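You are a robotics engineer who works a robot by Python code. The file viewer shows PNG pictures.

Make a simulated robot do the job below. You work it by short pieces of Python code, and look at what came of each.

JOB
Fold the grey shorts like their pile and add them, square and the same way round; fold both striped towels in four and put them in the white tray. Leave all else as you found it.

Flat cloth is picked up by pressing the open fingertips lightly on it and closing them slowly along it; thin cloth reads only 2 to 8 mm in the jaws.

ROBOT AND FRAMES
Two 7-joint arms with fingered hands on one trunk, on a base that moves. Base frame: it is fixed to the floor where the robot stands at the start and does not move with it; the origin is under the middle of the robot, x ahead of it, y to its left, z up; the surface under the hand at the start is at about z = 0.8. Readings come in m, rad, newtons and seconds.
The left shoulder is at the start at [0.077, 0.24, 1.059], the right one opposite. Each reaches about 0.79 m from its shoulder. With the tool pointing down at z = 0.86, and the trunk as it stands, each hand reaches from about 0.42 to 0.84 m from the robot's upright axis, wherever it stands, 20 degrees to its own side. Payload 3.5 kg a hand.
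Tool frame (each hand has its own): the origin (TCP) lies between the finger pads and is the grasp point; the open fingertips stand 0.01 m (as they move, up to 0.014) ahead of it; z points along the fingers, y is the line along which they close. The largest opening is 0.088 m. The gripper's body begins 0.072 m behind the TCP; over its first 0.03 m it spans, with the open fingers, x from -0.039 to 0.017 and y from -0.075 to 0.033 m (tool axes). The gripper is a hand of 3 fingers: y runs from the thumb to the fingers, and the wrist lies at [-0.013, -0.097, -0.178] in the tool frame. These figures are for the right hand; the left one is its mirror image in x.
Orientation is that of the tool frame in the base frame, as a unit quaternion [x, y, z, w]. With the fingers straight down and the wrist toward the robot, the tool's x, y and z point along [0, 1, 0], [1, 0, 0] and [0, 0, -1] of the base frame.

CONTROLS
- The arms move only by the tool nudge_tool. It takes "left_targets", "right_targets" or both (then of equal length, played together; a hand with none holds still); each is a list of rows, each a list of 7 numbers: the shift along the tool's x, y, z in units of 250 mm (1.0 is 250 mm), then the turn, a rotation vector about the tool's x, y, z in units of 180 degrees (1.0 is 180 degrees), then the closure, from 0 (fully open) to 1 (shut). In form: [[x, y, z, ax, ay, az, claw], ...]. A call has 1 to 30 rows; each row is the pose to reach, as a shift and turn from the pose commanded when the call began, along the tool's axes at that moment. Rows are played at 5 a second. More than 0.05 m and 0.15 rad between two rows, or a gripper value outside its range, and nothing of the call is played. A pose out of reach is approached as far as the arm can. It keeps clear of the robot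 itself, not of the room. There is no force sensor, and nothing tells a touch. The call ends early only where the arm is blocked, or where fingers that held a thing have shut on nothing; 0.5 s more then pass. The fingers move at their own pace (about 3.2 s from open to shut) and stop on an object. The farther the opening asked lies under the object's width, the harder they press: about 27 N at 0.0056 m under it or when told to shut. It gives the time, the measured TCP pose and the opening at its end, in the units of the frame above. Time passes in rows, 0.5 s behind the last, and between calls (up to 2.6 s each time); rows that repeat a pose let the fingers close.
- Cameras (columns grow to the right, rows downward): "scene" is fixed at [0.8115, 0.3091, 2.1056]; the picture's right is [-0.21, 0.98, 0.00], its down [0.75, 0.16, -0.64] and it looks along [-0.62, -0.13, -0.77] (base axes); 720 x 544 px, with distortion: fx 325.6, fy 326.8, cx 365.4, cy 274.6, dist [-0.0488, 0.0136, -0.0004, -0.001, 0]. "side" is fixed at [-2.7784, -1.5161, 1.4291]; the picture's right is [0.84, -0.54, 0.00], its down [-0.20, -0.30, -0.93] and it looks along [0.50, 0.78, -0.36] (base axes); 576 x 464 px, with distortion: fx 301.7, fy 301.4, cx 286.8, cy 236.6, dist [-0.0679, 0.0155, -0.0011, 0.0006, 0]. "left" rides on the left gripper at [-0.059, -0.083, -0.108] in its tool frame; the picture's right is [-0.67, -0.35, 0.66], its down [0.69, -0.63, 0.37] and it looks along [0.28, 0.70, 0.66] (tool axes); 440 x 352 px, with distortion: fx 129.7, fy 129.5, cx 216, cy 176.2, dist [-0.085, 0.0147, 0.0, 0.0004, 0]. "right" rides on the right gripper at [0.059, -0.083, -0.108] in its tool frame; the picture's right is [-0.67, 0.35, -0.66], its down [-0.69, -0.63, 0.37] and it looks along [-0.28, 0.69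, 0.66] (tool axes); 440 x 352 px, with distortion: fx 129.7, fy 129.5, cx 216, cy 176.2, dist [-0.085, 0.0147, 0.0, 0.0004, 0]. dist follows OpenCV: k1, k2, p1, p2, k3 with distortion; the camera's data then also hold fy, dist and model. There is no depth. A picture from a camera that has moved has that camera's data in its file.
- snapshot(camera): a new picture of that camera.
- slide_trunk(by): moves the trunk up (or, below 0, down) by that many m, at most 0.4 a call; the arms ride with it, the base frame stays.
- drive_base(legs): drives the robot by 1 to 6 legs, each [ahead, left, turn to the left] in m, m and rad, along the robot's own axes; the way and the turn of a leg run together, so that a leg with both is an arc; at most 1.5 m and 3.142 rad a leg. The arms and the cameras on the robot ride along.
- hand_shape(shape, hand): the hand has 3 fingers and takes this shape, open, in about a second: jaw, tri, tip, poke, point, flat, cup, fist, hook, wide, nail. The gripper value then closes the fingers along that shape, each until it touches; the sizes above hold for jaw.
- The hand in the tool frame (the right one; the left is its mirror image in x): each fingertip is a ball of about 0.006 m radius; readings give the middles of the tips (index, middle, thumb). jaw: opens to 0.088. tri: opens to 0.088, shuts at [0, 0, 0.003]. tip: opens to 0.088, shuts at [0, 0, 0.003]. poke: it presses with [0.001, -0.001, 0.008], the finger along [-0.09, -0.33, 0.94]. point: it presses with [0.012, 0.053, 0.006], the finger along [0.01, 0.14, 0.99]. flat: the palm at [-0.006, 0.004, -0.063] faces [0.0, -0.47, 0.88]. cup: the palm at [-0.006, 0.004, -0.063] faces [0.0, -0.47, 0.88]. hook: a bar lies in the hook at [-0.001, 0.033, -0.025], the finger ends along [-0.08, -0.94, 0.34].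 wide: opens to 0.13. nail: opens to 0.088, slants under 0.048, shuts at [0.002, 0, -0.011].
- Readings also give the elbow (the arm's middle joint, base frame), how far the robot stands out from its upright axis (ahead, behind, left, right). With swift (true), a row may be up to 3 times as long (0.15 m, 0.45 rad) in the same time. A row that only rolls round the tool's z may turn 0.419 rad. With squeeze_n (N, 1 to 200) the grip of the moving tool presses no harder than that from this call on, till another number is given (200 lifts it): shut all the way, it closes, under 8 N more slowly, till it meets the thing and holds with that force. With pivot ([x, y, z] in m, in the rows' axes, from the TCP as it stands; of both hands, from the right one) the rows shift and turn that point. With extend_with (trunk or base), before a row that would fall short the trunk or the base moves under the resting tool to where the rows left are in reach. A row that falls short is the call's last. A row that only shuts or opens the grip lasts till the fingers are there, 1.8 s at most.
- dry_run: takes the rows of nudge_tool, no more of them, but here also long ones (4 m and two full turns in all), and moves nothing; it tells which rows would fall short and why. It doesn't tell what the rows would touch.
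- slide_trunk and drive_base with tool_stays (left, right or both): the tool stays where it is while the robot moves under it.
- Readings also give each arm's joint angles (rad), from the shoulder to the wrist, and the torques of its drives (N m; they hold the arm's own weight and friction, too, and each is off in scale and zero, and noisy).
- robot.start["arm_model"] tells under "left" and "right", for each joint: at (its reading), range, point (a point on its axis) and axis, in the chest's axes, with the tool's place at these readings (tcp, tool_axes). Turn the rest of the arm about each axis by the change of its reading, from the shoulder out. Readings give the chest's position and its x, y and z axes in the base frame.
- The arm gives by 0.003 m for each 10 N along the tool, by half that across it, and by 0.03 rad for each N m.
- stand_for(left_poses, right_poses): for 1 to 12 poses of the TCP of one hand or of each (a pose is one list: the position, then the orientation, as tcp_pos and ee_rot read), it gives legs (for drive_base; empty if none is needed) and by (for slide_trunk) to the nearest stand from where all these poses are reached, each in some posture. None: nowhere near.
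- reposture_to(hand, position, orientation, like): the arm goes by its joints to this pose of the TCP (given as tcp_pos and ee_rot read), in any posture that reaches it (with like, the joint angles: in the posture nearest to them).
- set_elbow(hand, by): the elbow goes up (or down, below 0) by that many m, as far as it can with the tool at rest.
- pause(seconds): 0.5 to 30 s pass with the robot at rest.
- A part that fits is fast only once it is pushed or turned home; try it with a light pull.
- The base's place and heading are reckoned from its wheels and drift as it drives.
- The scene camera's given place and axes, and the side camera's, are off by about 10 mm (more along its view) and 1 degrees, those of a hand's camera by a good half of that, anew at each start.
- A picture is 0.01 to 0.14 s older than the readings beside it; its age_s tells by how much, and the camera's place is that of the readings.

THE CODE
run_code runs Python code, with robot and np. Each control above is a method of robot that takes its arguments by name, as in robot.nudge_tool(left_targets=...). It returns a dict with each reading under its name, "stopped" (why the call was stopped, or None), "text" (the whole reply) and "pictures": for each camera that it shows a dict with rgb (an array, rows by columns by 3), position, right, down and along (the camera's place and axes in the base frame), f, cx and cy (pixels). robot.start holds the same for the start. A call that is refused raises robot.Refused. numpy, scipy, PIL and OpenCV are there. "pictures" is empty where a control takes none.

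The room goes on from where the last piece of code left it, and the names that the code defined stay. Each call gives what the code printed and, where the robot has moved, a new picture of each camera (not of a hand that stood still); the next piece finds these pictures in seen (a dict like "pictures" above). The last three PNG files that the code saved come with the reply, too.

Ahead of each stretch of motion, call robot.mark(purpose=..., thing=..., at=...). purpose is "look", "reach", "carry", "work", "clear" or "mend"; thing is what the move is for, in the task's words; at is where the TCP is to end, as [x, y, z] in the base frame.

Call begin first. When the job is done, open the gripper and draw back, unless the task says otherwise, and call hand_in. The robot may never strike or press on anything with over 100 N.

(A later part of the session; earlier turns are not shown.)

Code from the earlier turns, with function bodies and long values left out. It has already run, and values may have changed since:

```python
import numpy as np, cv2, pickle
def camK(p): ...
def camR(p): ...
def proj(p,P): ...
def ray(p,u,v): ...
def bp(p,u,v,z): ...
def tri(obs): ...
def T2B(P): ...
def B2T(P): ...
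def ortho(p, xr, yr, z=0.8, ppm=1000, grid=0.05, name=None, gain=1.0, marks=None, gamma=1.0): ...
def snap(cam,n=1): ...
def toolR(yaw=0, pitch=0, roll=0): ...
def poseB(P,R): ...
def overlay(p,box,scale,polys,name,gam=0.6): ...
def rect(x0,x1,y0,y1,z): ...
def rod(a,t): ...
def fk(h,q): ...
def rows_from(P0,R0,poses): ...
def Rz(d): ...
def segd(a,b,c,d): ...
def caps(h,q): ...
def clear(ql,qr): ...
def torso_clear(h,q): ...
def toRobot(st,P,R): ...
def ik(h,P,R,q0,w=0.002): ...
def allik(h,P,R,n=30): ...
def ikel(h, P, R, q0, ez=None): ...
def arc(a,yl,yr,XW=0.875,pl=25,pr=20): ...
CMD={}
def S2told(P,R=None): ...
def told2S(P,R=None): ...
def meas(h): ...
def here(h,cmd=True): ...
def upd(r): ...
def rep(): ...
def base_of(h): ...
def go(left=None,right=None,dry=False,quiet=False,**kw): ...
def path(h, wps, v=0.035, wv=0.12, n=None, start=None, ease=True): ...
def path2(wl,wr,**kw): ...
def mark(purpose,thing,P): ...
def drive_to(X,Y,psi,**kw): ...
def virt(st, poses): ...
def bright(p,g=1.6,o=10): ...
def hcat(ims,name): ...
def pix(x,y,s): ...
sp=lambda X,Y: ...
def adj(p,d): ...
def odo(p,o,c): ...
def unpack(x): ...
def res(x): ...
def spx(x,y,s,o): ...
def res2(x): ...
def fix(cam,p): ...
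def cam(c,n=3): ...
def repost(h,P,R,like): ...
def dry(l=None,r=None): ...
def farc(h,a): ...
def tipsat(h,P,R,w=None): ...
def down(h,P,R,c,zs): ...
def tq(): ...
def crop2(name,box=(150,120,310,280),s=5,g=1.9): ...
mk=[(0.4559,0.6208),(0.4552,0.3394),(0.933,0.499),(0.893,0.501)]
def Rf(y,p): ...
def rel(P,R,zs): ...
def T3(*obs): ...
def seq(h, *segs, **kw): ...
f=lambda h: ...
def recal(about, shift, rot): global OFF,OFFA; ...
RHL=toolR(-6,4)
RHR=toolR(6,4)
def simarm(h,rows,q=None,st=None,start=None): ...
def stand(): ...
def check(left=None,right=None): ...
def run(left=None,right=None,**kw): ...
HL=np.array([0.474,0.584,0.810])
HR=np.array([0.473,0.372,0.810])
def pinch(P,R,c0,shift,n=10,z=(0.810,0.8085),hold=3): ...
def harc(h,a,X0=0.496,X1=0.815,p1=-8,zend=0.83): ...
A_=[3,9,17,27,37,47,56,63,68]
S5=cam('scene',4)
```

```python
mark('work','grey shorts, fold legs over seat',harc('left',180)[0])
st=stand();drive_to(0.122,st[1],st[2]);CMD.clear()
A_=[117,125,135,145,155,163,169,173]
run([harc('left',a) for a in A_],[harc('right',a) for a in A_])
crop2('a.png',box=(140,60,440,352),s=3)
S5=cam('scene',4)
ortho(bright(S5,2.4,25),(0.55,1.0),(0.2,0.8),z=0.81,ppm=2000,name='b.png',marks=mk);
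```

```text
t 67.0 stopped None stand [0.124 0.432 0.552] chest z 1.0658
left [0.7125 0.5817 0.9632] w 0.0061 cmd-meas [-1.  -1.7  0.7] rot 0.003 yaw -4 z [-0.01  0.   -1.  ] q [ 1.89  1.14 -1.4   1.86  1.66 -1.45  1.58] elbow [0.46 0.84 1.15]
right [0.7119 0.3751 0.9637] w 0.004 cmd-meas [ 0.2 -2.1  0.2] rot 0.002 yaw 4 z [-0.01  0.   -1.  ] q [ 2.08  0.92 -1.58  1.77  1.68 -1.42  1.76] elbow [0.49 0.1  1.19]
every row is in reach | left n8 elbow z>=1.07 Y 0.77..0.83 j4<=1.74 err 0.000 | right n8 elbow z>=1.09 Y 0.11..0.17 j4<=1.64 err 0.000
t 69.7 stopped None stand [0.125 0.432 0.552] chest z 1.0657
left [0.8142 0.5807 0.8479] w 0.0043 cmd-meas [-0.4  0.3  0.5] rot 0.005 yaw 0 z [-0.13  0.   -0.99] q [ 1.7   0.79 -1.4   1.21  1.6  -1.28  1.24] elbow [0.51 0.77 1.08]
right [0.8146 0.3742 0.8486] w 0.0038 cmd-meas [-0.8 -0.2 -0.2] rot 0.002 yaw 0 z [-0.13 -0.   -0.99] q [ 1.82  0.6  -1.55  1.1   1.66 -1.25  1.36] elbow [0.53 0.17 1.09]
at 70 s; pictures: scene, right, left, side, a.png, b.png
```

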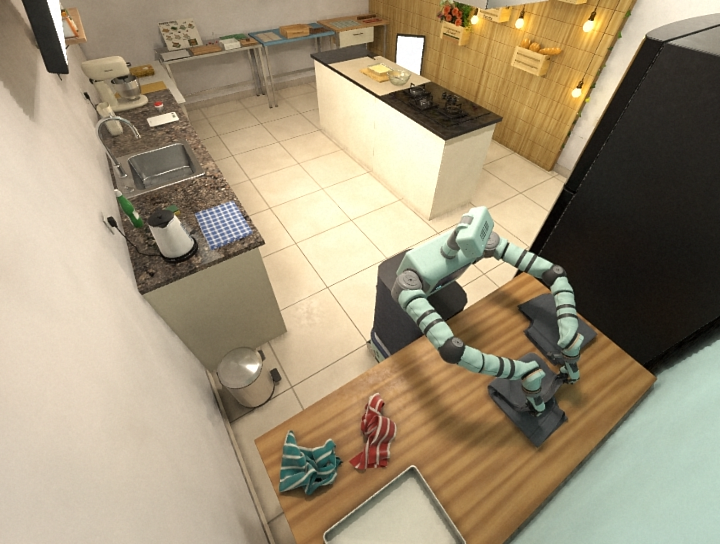

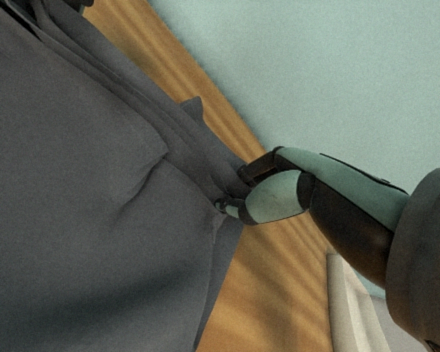

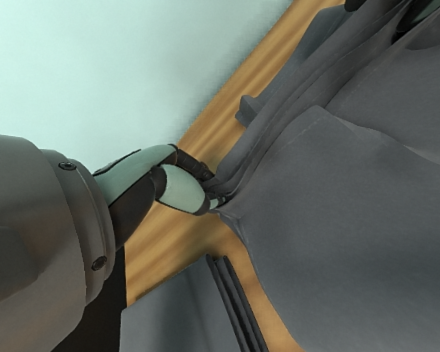

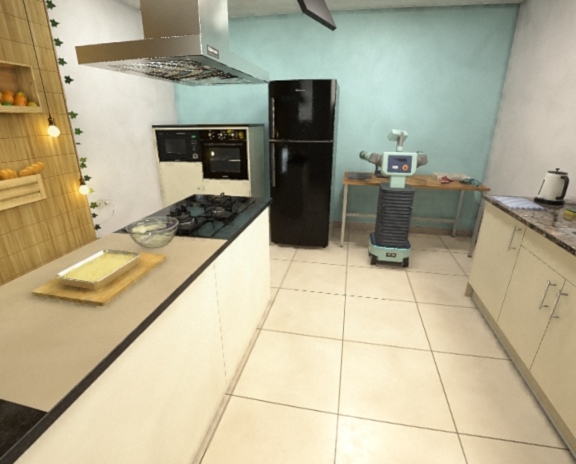

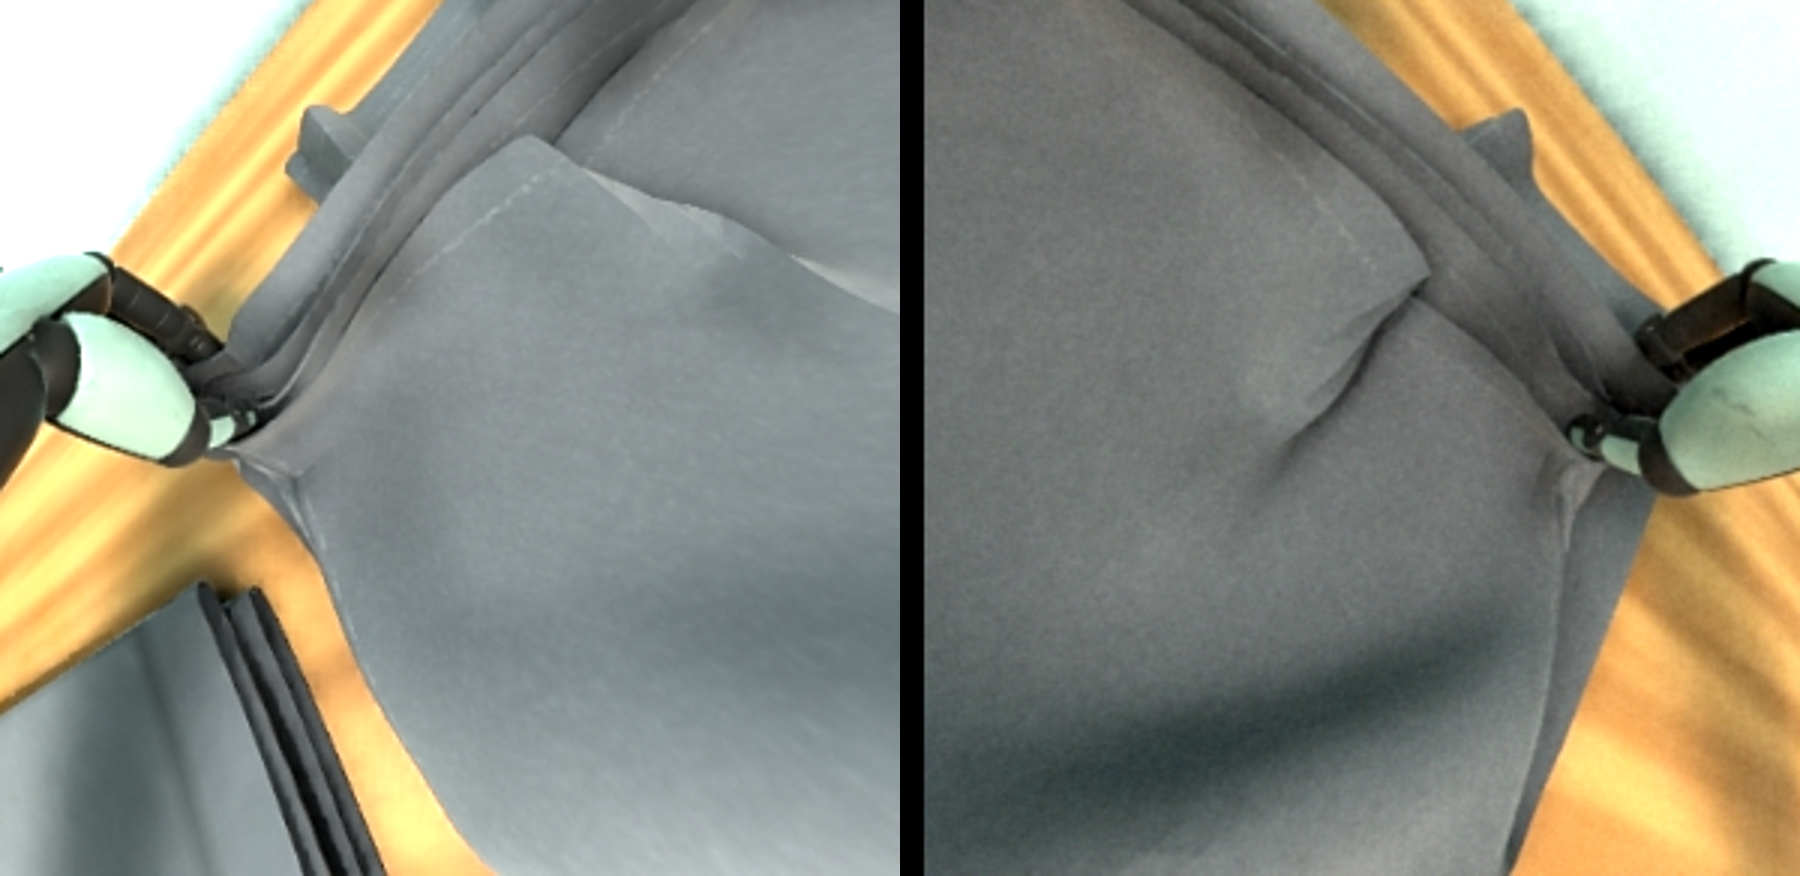

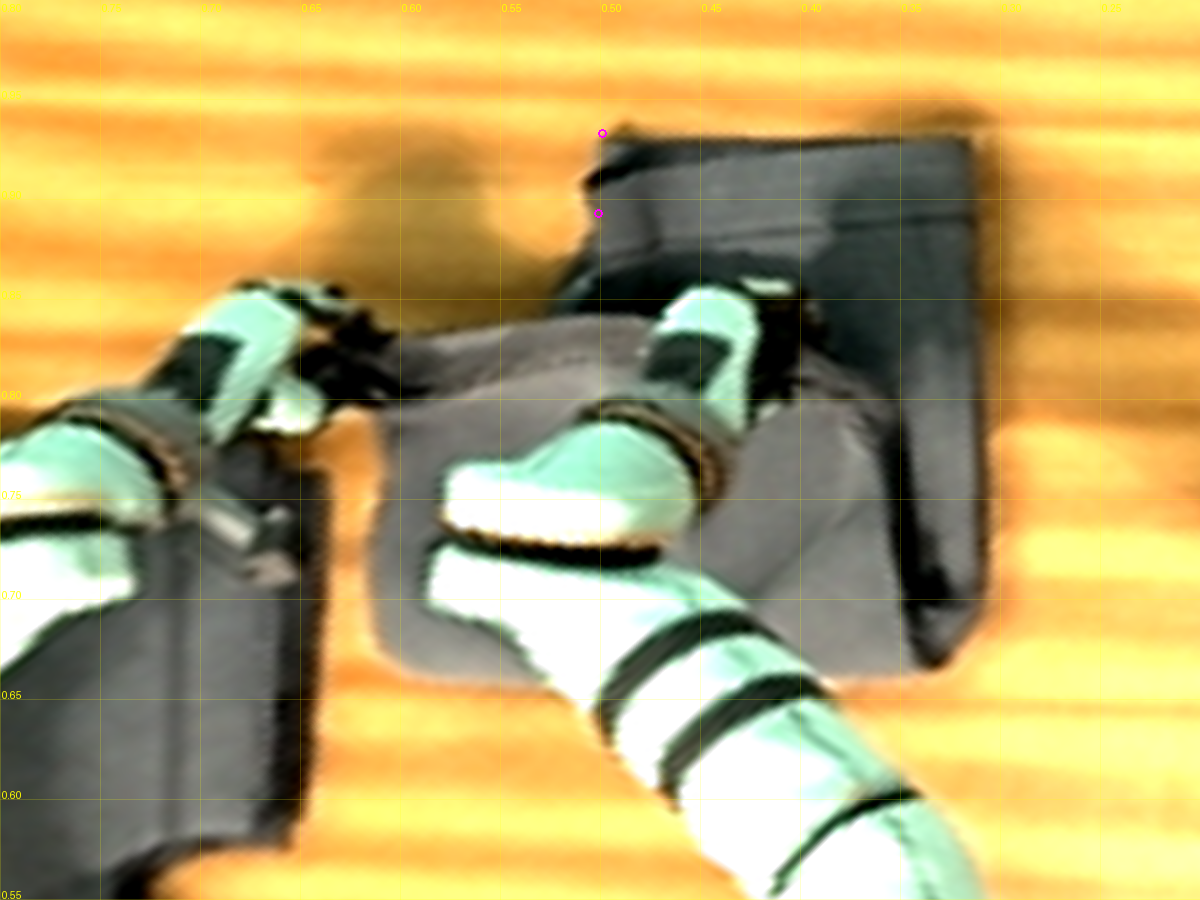

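```python
def relx(Y,sg,zs):
    return [(np.array([x,Y+sg*dy,z]),toolR(0,p),c) for x,dy,z,p,c in zs]
l=relx(0.581,1,[(.818,.003,.834,-8,1),(.820,.005,.828,-8,.9),(.825,.006,.826,-7,.8),(.831,.008,.825,-5,.72),(.841,.011,.824,-3,.68),(.853,.014,.823,0,.68),(.866,.017,.824,3,.68),(.876,.019,.835,4,.68),(.872,.019,.86,4,.62),(.85,.015,.89,4,.55)])
r_=relx(0.374,-1,[(.818,.003,.838,-8,1),(.820,.005,.834,-8,.9),(.825,.006,.833,-7,.8),(.831,.008,.832,-5,.72),(.841,.010,.831,-3,.68),(.853,.012,.831,0,.68),(.865,.014,.832,3,.68),(.873,.015,.842,4,.68),(.87,.015,.865,4,.62),(.85,.012,.89,4,.55)])
mark('clear','grey shorts',l[-1][0])
run(l,r_)
crop2('a.png',box=(140,60,440,352),s=3)
S5=cam('scene',4)
ortho(bright(S5,2.4,25),(0.55,1.0),(0.2,0.8),z=0.81,ppm=2000,name='b.png',marks=mk);
```

```text
every row is in reach | left n10 elbow z>=1.05 Y 0.75..0.78 j4<=1.24 err 0.000 | right n10 elbow z>=1.07 Y 0.15..0.18 j4<=1.14 err 0.000
t 72.4 stopped None stand [0.124 0.432 0.552] chest z 1.0657
left [0.85   0.5964 0.8894] w 0.0402 cmd-meas [-0.  -0.4  0.6] rot 0.004 yaw -0 z [ 0.07 -0.   -1.  ] q [ 1.72  0.84 -1.4   1.23  1.42 -1.14  1.25] elbow [0.51 0.78 1.09]
right [0.85   0.3616 0.8905] w 0.0398 cmd-meas [-0.   0.4 -0.5] rot 0.004 yaw -0 z [ 0.07 -0.   -1.  ] q [ 1.87  0.65 -1.58  1.13  1.48 -1.14  1.42] elbow [0.53 0.16 1.11]
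at 73 s; pictures: scene, right, left, side, a.png, b.png
```

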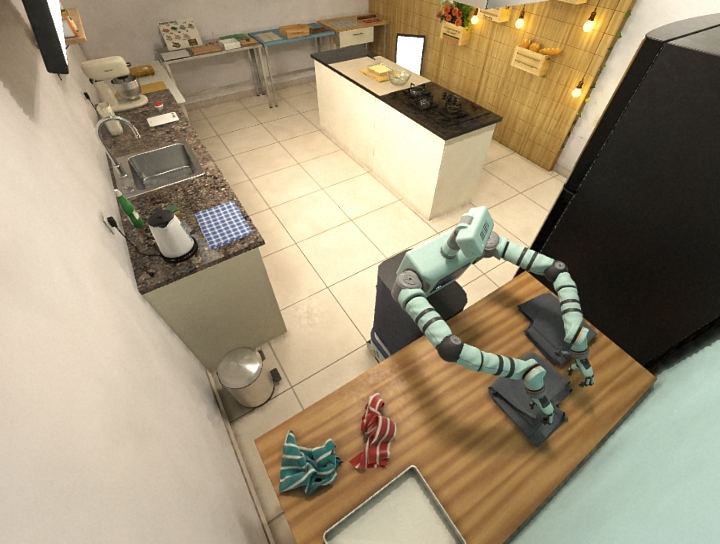

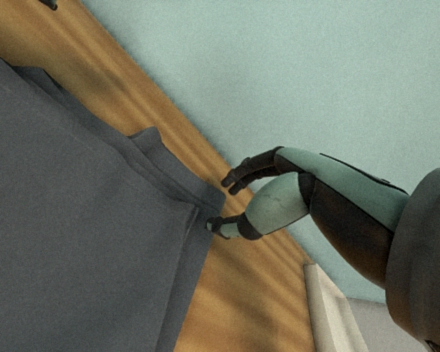

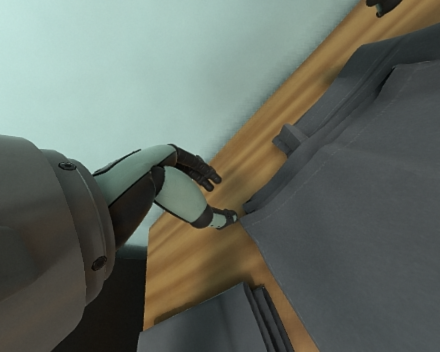

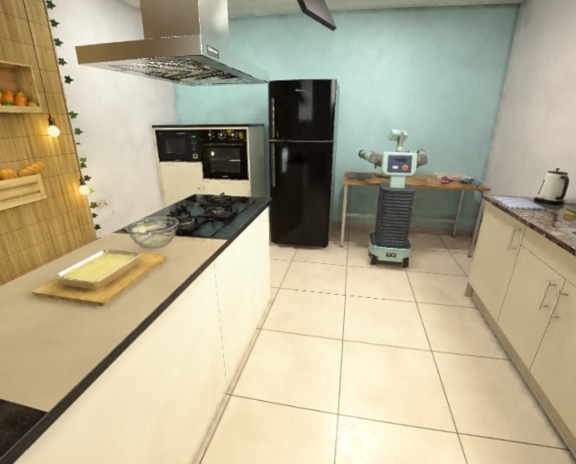

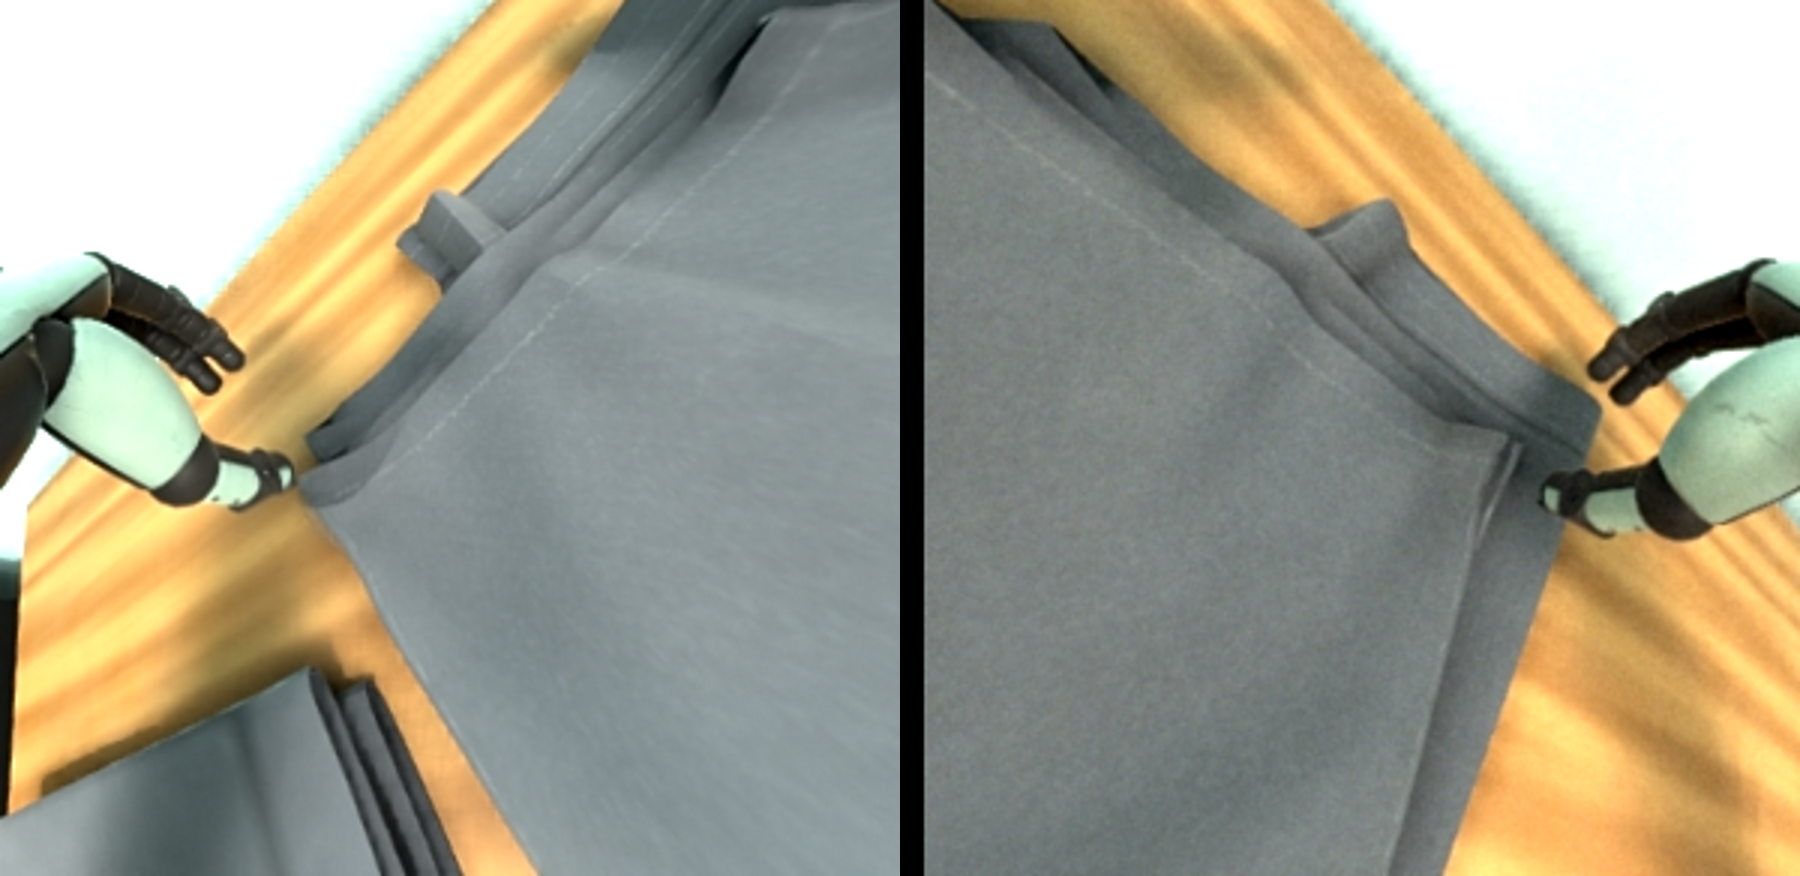

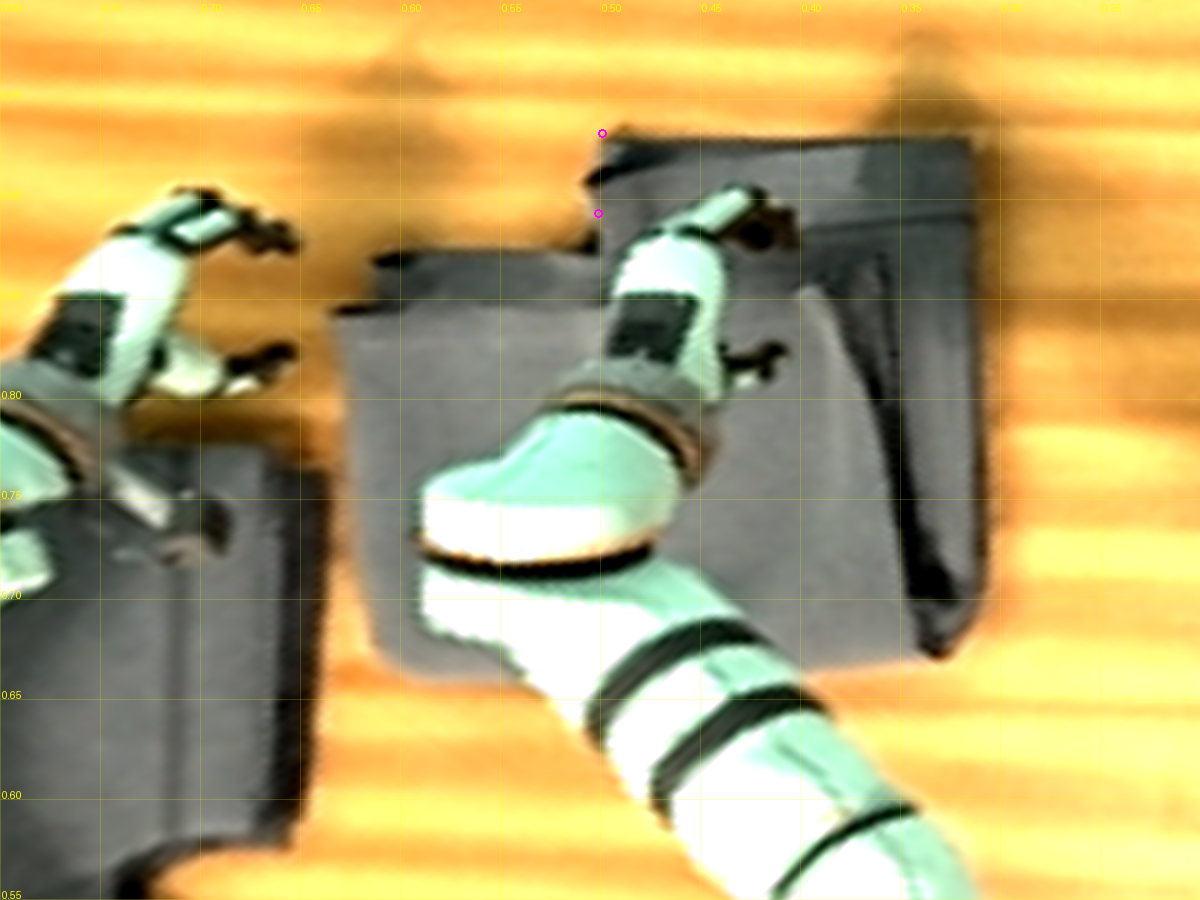

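```python
def lay(h,t,sp=4,p0=0,p1=0):
    X={'left':0.526,'right':0.721}[h];y=90+(-sp if h=='left' else sp)
    return np.array([X,0.635+0.24*t,1.065-0.225*t]),toolR(y,p0+(p1-p0)*t),1
out=[]
for psi in (15,25,35,45,55):
  for Yb in (0.46,0.5,0.54,0.58,0.62):
    st_=(0.105,Yb,psi);s='';
    for t in (0,0.5,1.0,1.15):
        pl=lay('left',t);pr=lay('right',t)
        if t>1: pl[0][2]=pr[0][2]=0.845
        ql,el=ikel('left',*toRobot(st_,*pl[:2]),[2,.8,-1.8,1.4,0.5,-1,1.9]);qr,er=ikel('right',*toRobot(st_,*pr[:2]),[2,.8,-1.8,1.3,2.3,-1.2,0])
        e=Rz(psi)@caps('left',ql)[0][1]+[.105,Yb,0]
        s+=' | %2.0f %2.0f c%3.0f j4 %.1f %.1f'%(el*100,er*100,clear(ql,qr)*100,ql[3],qr[3])
    print(psi,Yb,s,np.round(e,2))
```

```text
15 0.46  |  1  0 c  4 j4 1.7 0.7 |  0  2 c  2 j4 2.0 0.2 |  0  9 c  2 j4 2.0 0.2 |  0 12 c  2 j4 2.0 0.2 [0.3  0.96 1.16]
15 0.5  |  2  0 c  4 j4 1.7 0.9 |  0  0 c  4 j4 2.0 0.3 |  0  7 c  1 j4 2.0 0.2 |  0  9 c  2 j4 2.0 0.2 [0.34 0.94 1.22]
15 0.54  |  4  0 c  5 j4 1.7 1.1 |  0  0 c  4 j4 1.9 0.7 |  1  4 c  1 j4 2.0 0.2 |  0  7 c  1 j4 2.0 0.2 [0.37 0.91 1.25]
15 0.58  |  6  0 c  5 j4 1.6 1.2 | 12  0 c  6 j4 2.0 1.0 |  1  2 c  2 j4 2.0 0.2 |  1  4 c  1 j4 2.0 0.2 [0.38 0.91 1.26]
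15 0.62  |  8  0 c  5 j4 1.5 1.2 | 14  0 c  8 j4 1.9 1.1 |  0  0 c  4 j4 1.9 0.3 |  1  2 c  2 j4 2.0 0.2 [0.38 0.9  1.27]
25 0.46  |  0  0 c  4 j4 1.5 1.1 |  0  0 c  4 j4 1.8 0.7 |  0  6 c  1 j4 1.8 0.2 |  0  8 c  2 j4 1.8 0.2 [0.29 0.94 1.16]
25 0.5  |  2  0 c  4 j4 1.5 1.2 |  0  0 c  4 j4 1.8 1.0 |  0  3 c  2 j4 1.8 0.2 |  0  5 c  1 j4 1.8 0.2 [0.31 0.97 1.16]
25 0.54  |  4  0 c  5 j4 1.4 1.3 |  0  0 c  4 j4 1.7 1.1 |  0  1 c  3 j4 1.8 0.2 |  0  3 c  2 j4 1.8 0.2 [0.33 0.95 1.21]
25 0.58  |  5  0 c  5 j4 1.4 1.4 | 13  0 c -4 j4 0.1 1.3 |  0  0 c  4 j4 1.8 0.7 |  0  0 c  4 j4 1.8 0.2 [0.35 0.93 1.23]
25 0.62  |  7  0 c  5 j4 1.3 1.5 | 11  0 c -3 j4 0.1 1.4 |  0  0 c  4 j4 1.8 1.0 |  0  0 c  4 j4 1.8 0.7 [0.36 0.92 1.24]
35 0.46  |  0  0 c  4 j4 1.3 1.4 |  0  0 c  4 j4 1.6 1.1 |  0  2 c  3 j4 1.6 0.2 |  0  4 c  2 j4 1.6 0.2 [0.27 0.92 1.15]
35 0.5  |  1  0 c  4 j4 1.2 1.5 |  0  0 c  4 j4 1.6 1.3 |  0  0 c  4 j4 1.6 0.5 |  0  1 c  3 j4 1.6 0.2 [0.29 0.94 1.16]
35 0.54  |  3  0 c  4 j4 1.2 1.5 |  0  0 c  4 j4 1.5 1.4 |  0  0 c  4 j4 1.6 0.9 |  0  0 c  4 j4 1.6 0.6 [0.3  0.96 1.17]
35 0.58  |  4  0 c  5 j4 1.1 1.6 |  0  0 c  4 j4 1.4 1.5 |  0  0 c  4 j4 1.6 1.1 |  0  0 c  4 j4 1.6 0.9 [0.32 0.96 1.18]
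35 0.62  |  5  0 c  5 j4 1.0 1.6 |  0  0 c  4 j4 1.4 1.6 |  0  0 c  4 j4 1.6 1.3 |  0  0 c  4 j4 1.6 1.1 [0.33 0.95 1.2 ]
45 0.46  |  0  0 c  4 j4 1.1 1.6 |  0  0 c  4 j4 1.4 1.4 |  0  0 c  4 j4 1.3 0.8 |  0  0 c  4 j4 1.3 0.2 [0.25 0.88 1.14]
45 0.5  |  0  0 c  4 j4 0.9 1.6 |  0  0 c  4 j4 1.3 1.5 |  0  0 c  4 j4 1.4 1.0 |  0  0 c  4 j4 1.3 0.8 [0.26 0.9  1.15]
45 0.54  |  1  0 c  4 j4 0.8 1.7 |  0  0 c  4 j4 1.3 1.6 |  2  0 c  3 j4 1.3 1.2 |  0  0 c  4 j4 1.4 1.1 [0.27 0.92 1.15]
45 0.58  |  2  0 c  3 j4 0.5 1.7 |  0  0 c  4 j4 1.2 1.7 |  0  0 c  4 j4 1.4 1.4 |  3  0 c  2 j4 1.3 1.2 [0.27 0.94 0.94]
45 0.62  |  3  0 c  5 j4 0.5 1.7 |  0  0 c  4 j4 1.1 1.8 |  3  0 c  3 j4 1.3 1.5 |  0  0 c  4 j4 1.4 1.4 [0.3  0.95 1.16]
55 0.46  |  0  0 c  4 j4 0.8 1.7 |  0  0 c  4 j4 1.1 1.6 |  0  0 c  4 j4 1.0 1.1 |  0  0 c  4 j4 1.0 0.9 [0.24 0.84 1.12]
55 0.5  |  0  0 c  4 j4 0.6 1.7 |  0  0 c  4 j4 1.1 1.7 |  0  0 c  4 j4 1.1 1.3 |  0  0 c  4 j4 1.0 1.1 [0.24 0.86 1.13]
55 0.54  |  1  0 c  5 j4 0.5 1.8 |  0  0 c  4 j4 1.0 1.8 |  0  0 c  4 j4 1.1 1.5 |  0  0 c  4 j4 1.1 1.3 [0.25 0.88 1.13]
55 0.58  |  3  0 c  6 j4 0.6 1.8 |  0  0 c  4 j4 1.0 1.8 |  0  0 c  4 j4 1.1 1.6 |  0  0 c  4 j4 1.1 1.5 [0.26 0.9  1.14]
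55 0.62  |  4  0 c  5 j4 0.7 1.8 |  0  0 c  4 j4 0.8 1.9 |  0  0 c  4 j4 1.1 1.7 |  0  0 c  4 j4 1.1 1.6 [0.27 0.92 1.14]
at 73 s; pictures: none, as the robot has not moved
```

```python
FL=np.array([0.684,0.563,0.810]);FR=np.array([0.684,0.368,0.810]);RFL=toolR(-4,4);RFR=toolR(4,4)
mark('reach','folded shorts, fold edge',FL)
run(**path2([(np.array([0.75,0.575,0.90]),RFL,0.3),(FL+[-0.004,0,.075],RFL,0.26)],[(np.array([0.75,0.366,0.90]),RFR,0.3),(FR+[-0.004,0,.075],RFR,0.26)],v=0.03))
L9=cam('left',4);R9=cam('right',8);S9=cam('scene',4)
mkk=list(tipsat('left',FL,RFL,0.065))+list(tipsat('right',FR,RFR,0.065))
A=ortho(bright(L9,2.0),(0.6,0.95),(0.34,0.66),z=0.81,ppm=2800,grid=0.02,marks=mkk);B=ortho(bright(R9,2.3,5),(0.6,0.95),(0.28,0.6),z=0.81,ppm=2800,grid=0.02,marks=mkk);hcat([A,B],'c.png')
ortho(bright(S9,2.4,25),(0.55,1.0),(0.2,0.8),z=0.81,ppm=2000,name='b.png',marks=mkk);
```

```text
every row is in reach | left n7 elbow z>=1.09 Y 0.79..0.85 j4<=2.07 err 0.000 | right n7 elbow z>=1.11 Y 0.08..0.14 j4<=1.99 err 0.000
t 74.9 stopped None stand [0.124 0.431 0.552] chest z 1.0663
left [0.6801 0.5628 0.8843] w 0.0638 cmd-meas [-0.1  0.2  0.7] rot 0.002 yaw -4 z [ 0.07 -0.01 -1.  ] q [ 1.74  1.11 -1.46  2.06  1.3  -1.42  1.86] elbow [0.47 0.85 1.12]
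right [0.6801 0.3679 0.8853] w 0.0645 cmd-meas [-0.1  0.1 -0.3] rot 0.003 yaw 4 z [ 0.07  0.   -1.  ] q [ 1.95  0.93 -1.66  1.99  1.34 -1.39  2.04] elbow [0.5  0.08 1.15]
at 75 s; pictures: scene, right, left, side, c.png, b.png
```

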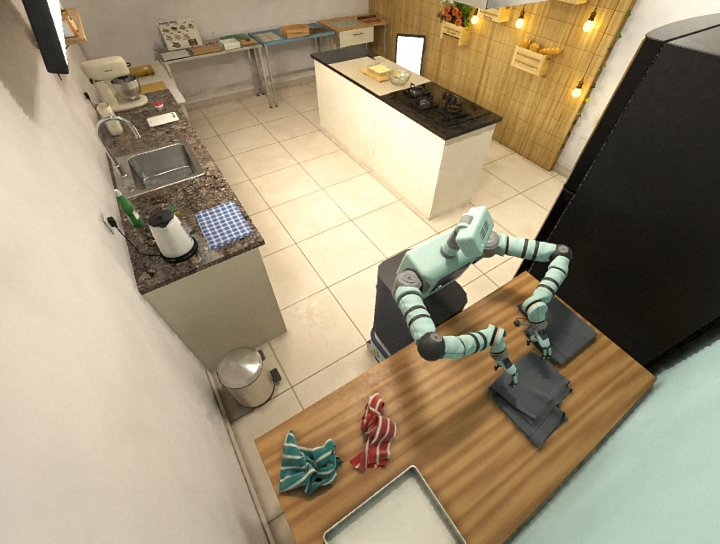

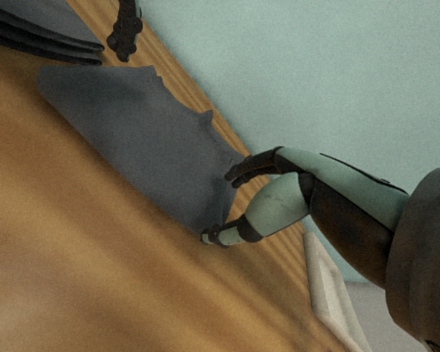

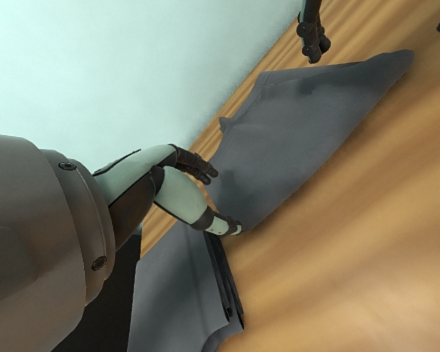

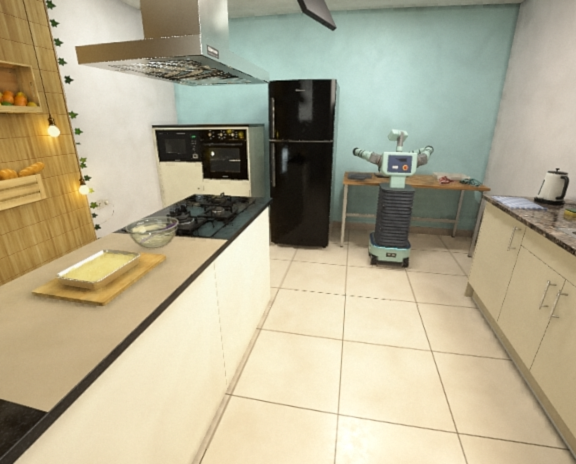

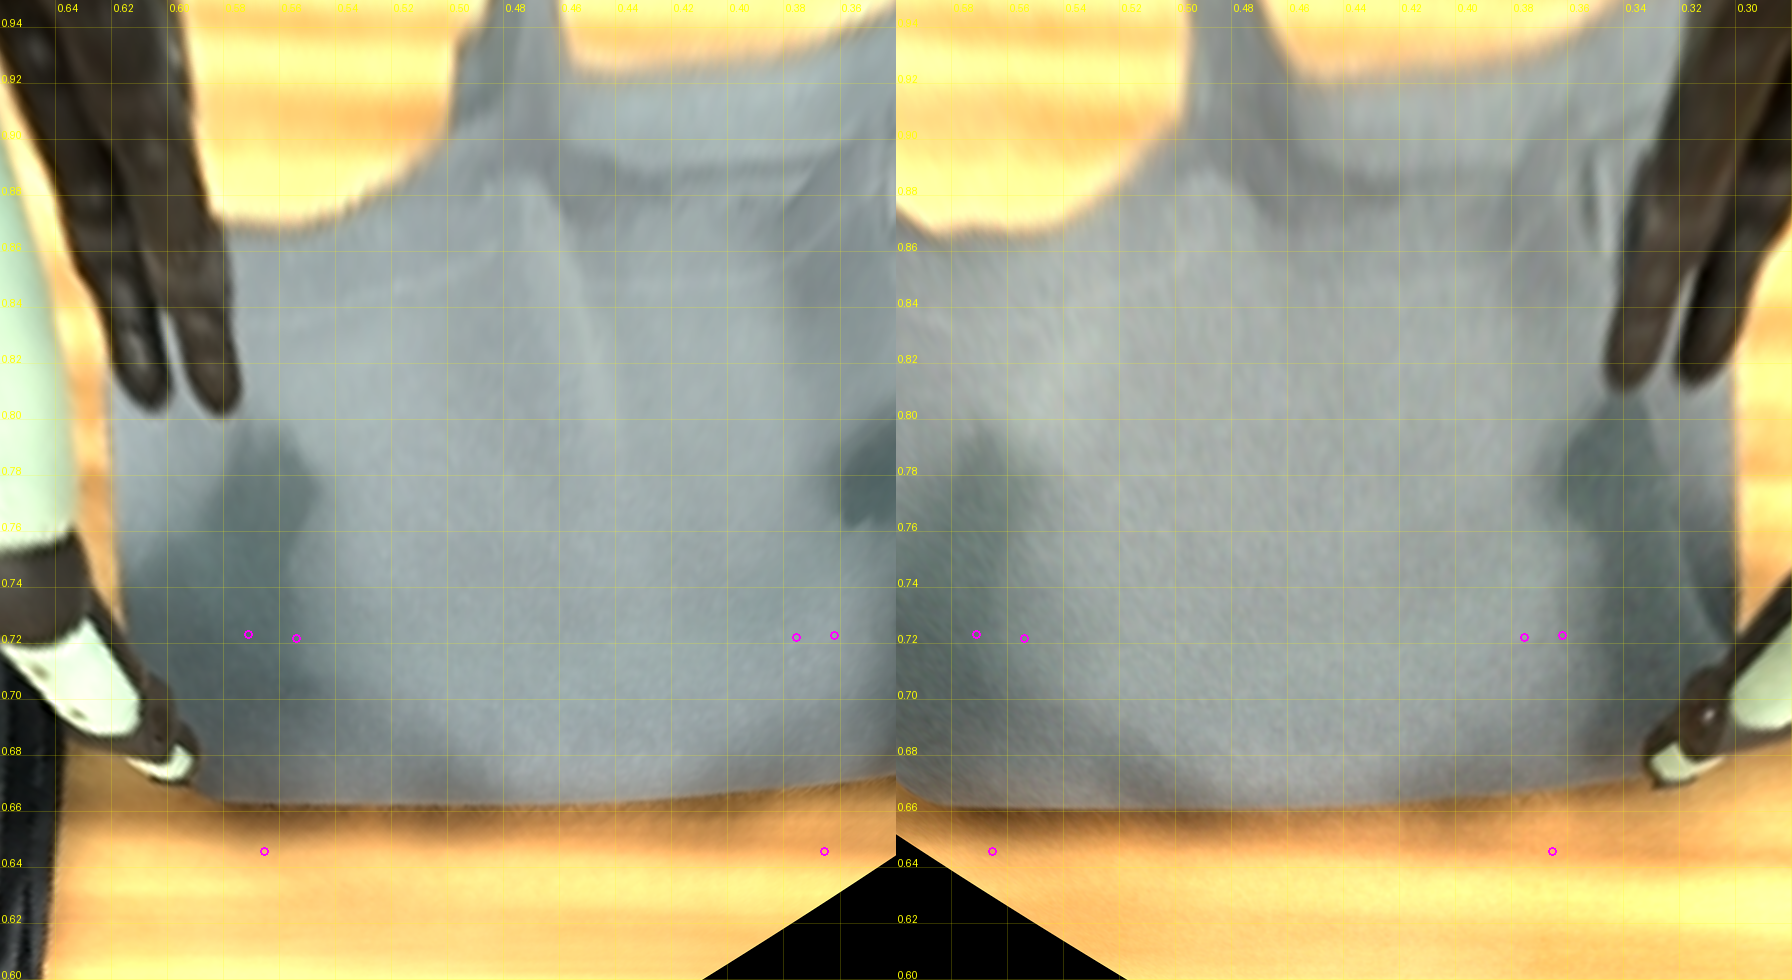

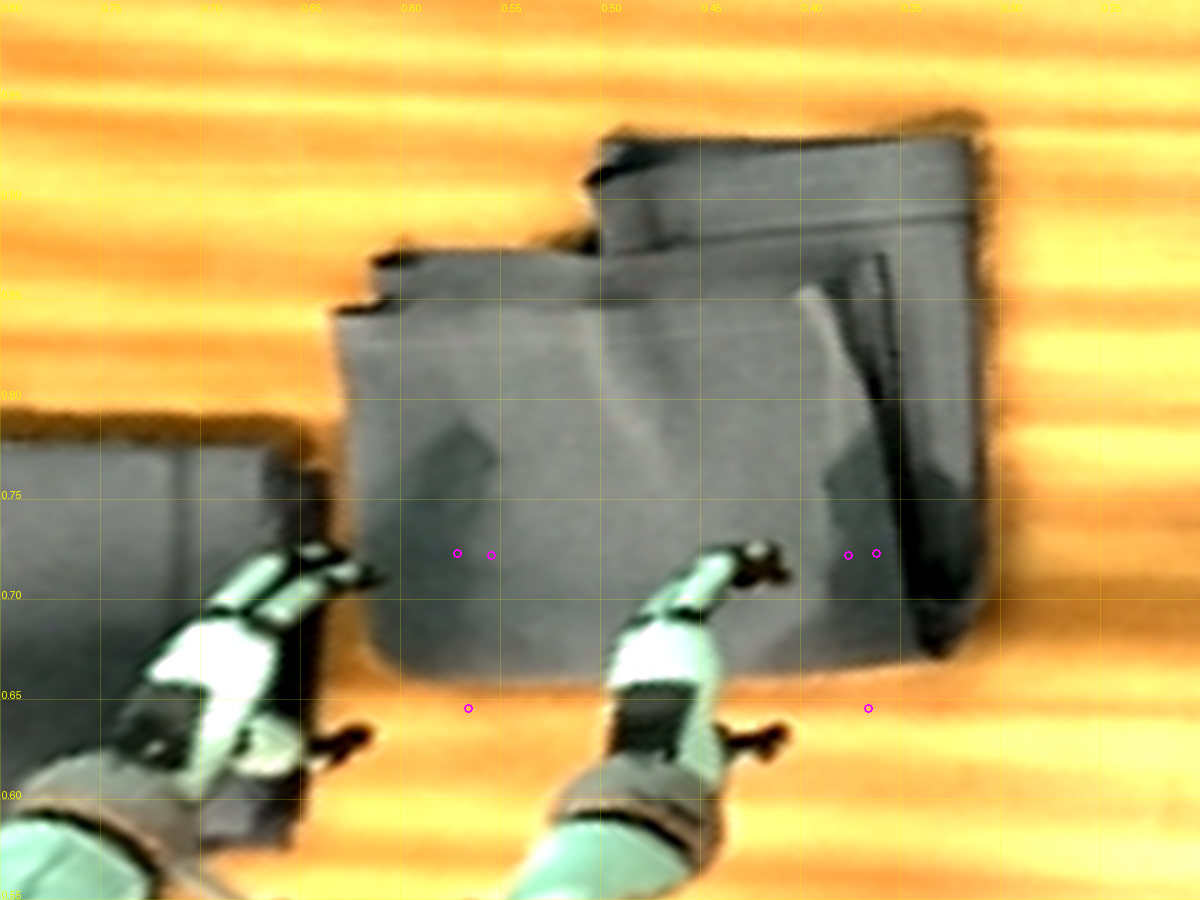

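```python
FL=np.array([0.686,0.563,0.812]);FR=np.array([0.693,0.365,0.812]);RFL=toolR(-4,6);RFR=toolR(4,6)
mark('reach','folded shorts, fold edge',FL)
zs=[.872,.855,.838,.825,.817,.812]
run(down('left',FL,RFL,0.26,zs),down('right',FR,RFR,0.26,zs));tq()
gl=here('left')[0][2]-here('left',False)[0][2];gr=here('right')[0][2]-here('right',False)[0][2]
crop2('b.png',box=(150,130,310,290),s=5)
if min(gl,gr)>-0.006:
    go(pinch(FL,RFL,0.26,0.028,n=13,z=(.812,.8088),hold=2),pinch(FR,RFR,0.26,0.028,n=13,z=(.812,.8088),hold=2));tq()
    crop2('a.png',box=(130,90,370,330),s=4)
```

```text
every row is in reach | left n6 elbow z>=1.06 Y 0.84..0.85 j4<=2.06 err 0.000 | right n6 elbow z>=1.10 Y 0.08..0.09 j4<=1.96 err 0.000
t 76.5 stopped None stand [0.123 0.431 0.552] chest z 1.0663
left [0.6854 0.5625 0.8136] w 0.0643 cmd-meas [ 0.6  0.5 -1.6] rot 0.002 yaw -4 z [ 0.1  -0.01 -0.99] q [ 1.57  1.03 -1.49  2.01  1.04 -1.36  1.92] elbow [0.47 0.84 1.07]
right [0.6928 0.3644 0.814 ] w 0.0645 cmd-meas [ 0.2  0.6 -2. ] rot 0.007 yaw 4 z [ 0.1   0.   -0.99] q [ 1.8   0.85 -1.72  1.92  1.1  -1.33  2.11] elbow [0.51 0.09 1.1 ]
left [11.09, 4.39, 4.52, 0.78, 0.09, 0.02, 0.01] [[-0.0047, 0.0386, 0.0035], [0.011, 0.0385, 0.0038], [0.0, -0.0392, 0.0025]]
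right [10.5, 3.03, 4.66, -0.66, -0.21, -0.02, 0.02] [[0.0049, 0.038, 0.0039], [-0.0089, 0.0381, 0.0038], [0.0003, -0.0393, 0.0038]]
t 80.1 stopped None stand [0.12  0.431 0.56 ] chest z 1.0661
left [0.7122 0.5607 0.8149] w 0.0104 cmd-meas [ 1.6  0.4 -6.1] rot 0.007 yaw -4 z [ 0.11 -0.01 -0.99] q [ 1.59  1.   -1.5   1.89  1.04 -1.28  1.84] elbow [0.48 0.83 1.07]
right [0.7188 0.3678 0.815 ] w 0.0094 cmd-meas [ 2.  -0.9 -6.2] rot 0.003 yaw 4 z [ 0.11  0.01 -0.99] q [ 1.79  0.82 -1.7   1.79  1.1  -1.25  2.  ] elbow [0.52 0.1  1.1 ]
left [7.68, 3.29, 1.15, -0.25, 0.62, 0.04, -0.03] [[-0.0051, 0.0091, 0.0028], [0.0101, 0.0098, 0.0025], [0.0006, -0.006, 0.0]]
right [7.17, 4.84, 1.13, -1.73, 0.26, -0.84, -0.2] [[0.008, 0.01, 0.0033], [-0.0097, 0.0104, 0.0016], [0.0036, -0.0051, -0.0001]]
at 80 s; pictures: scene, right, left, side, b.png, a.png
```

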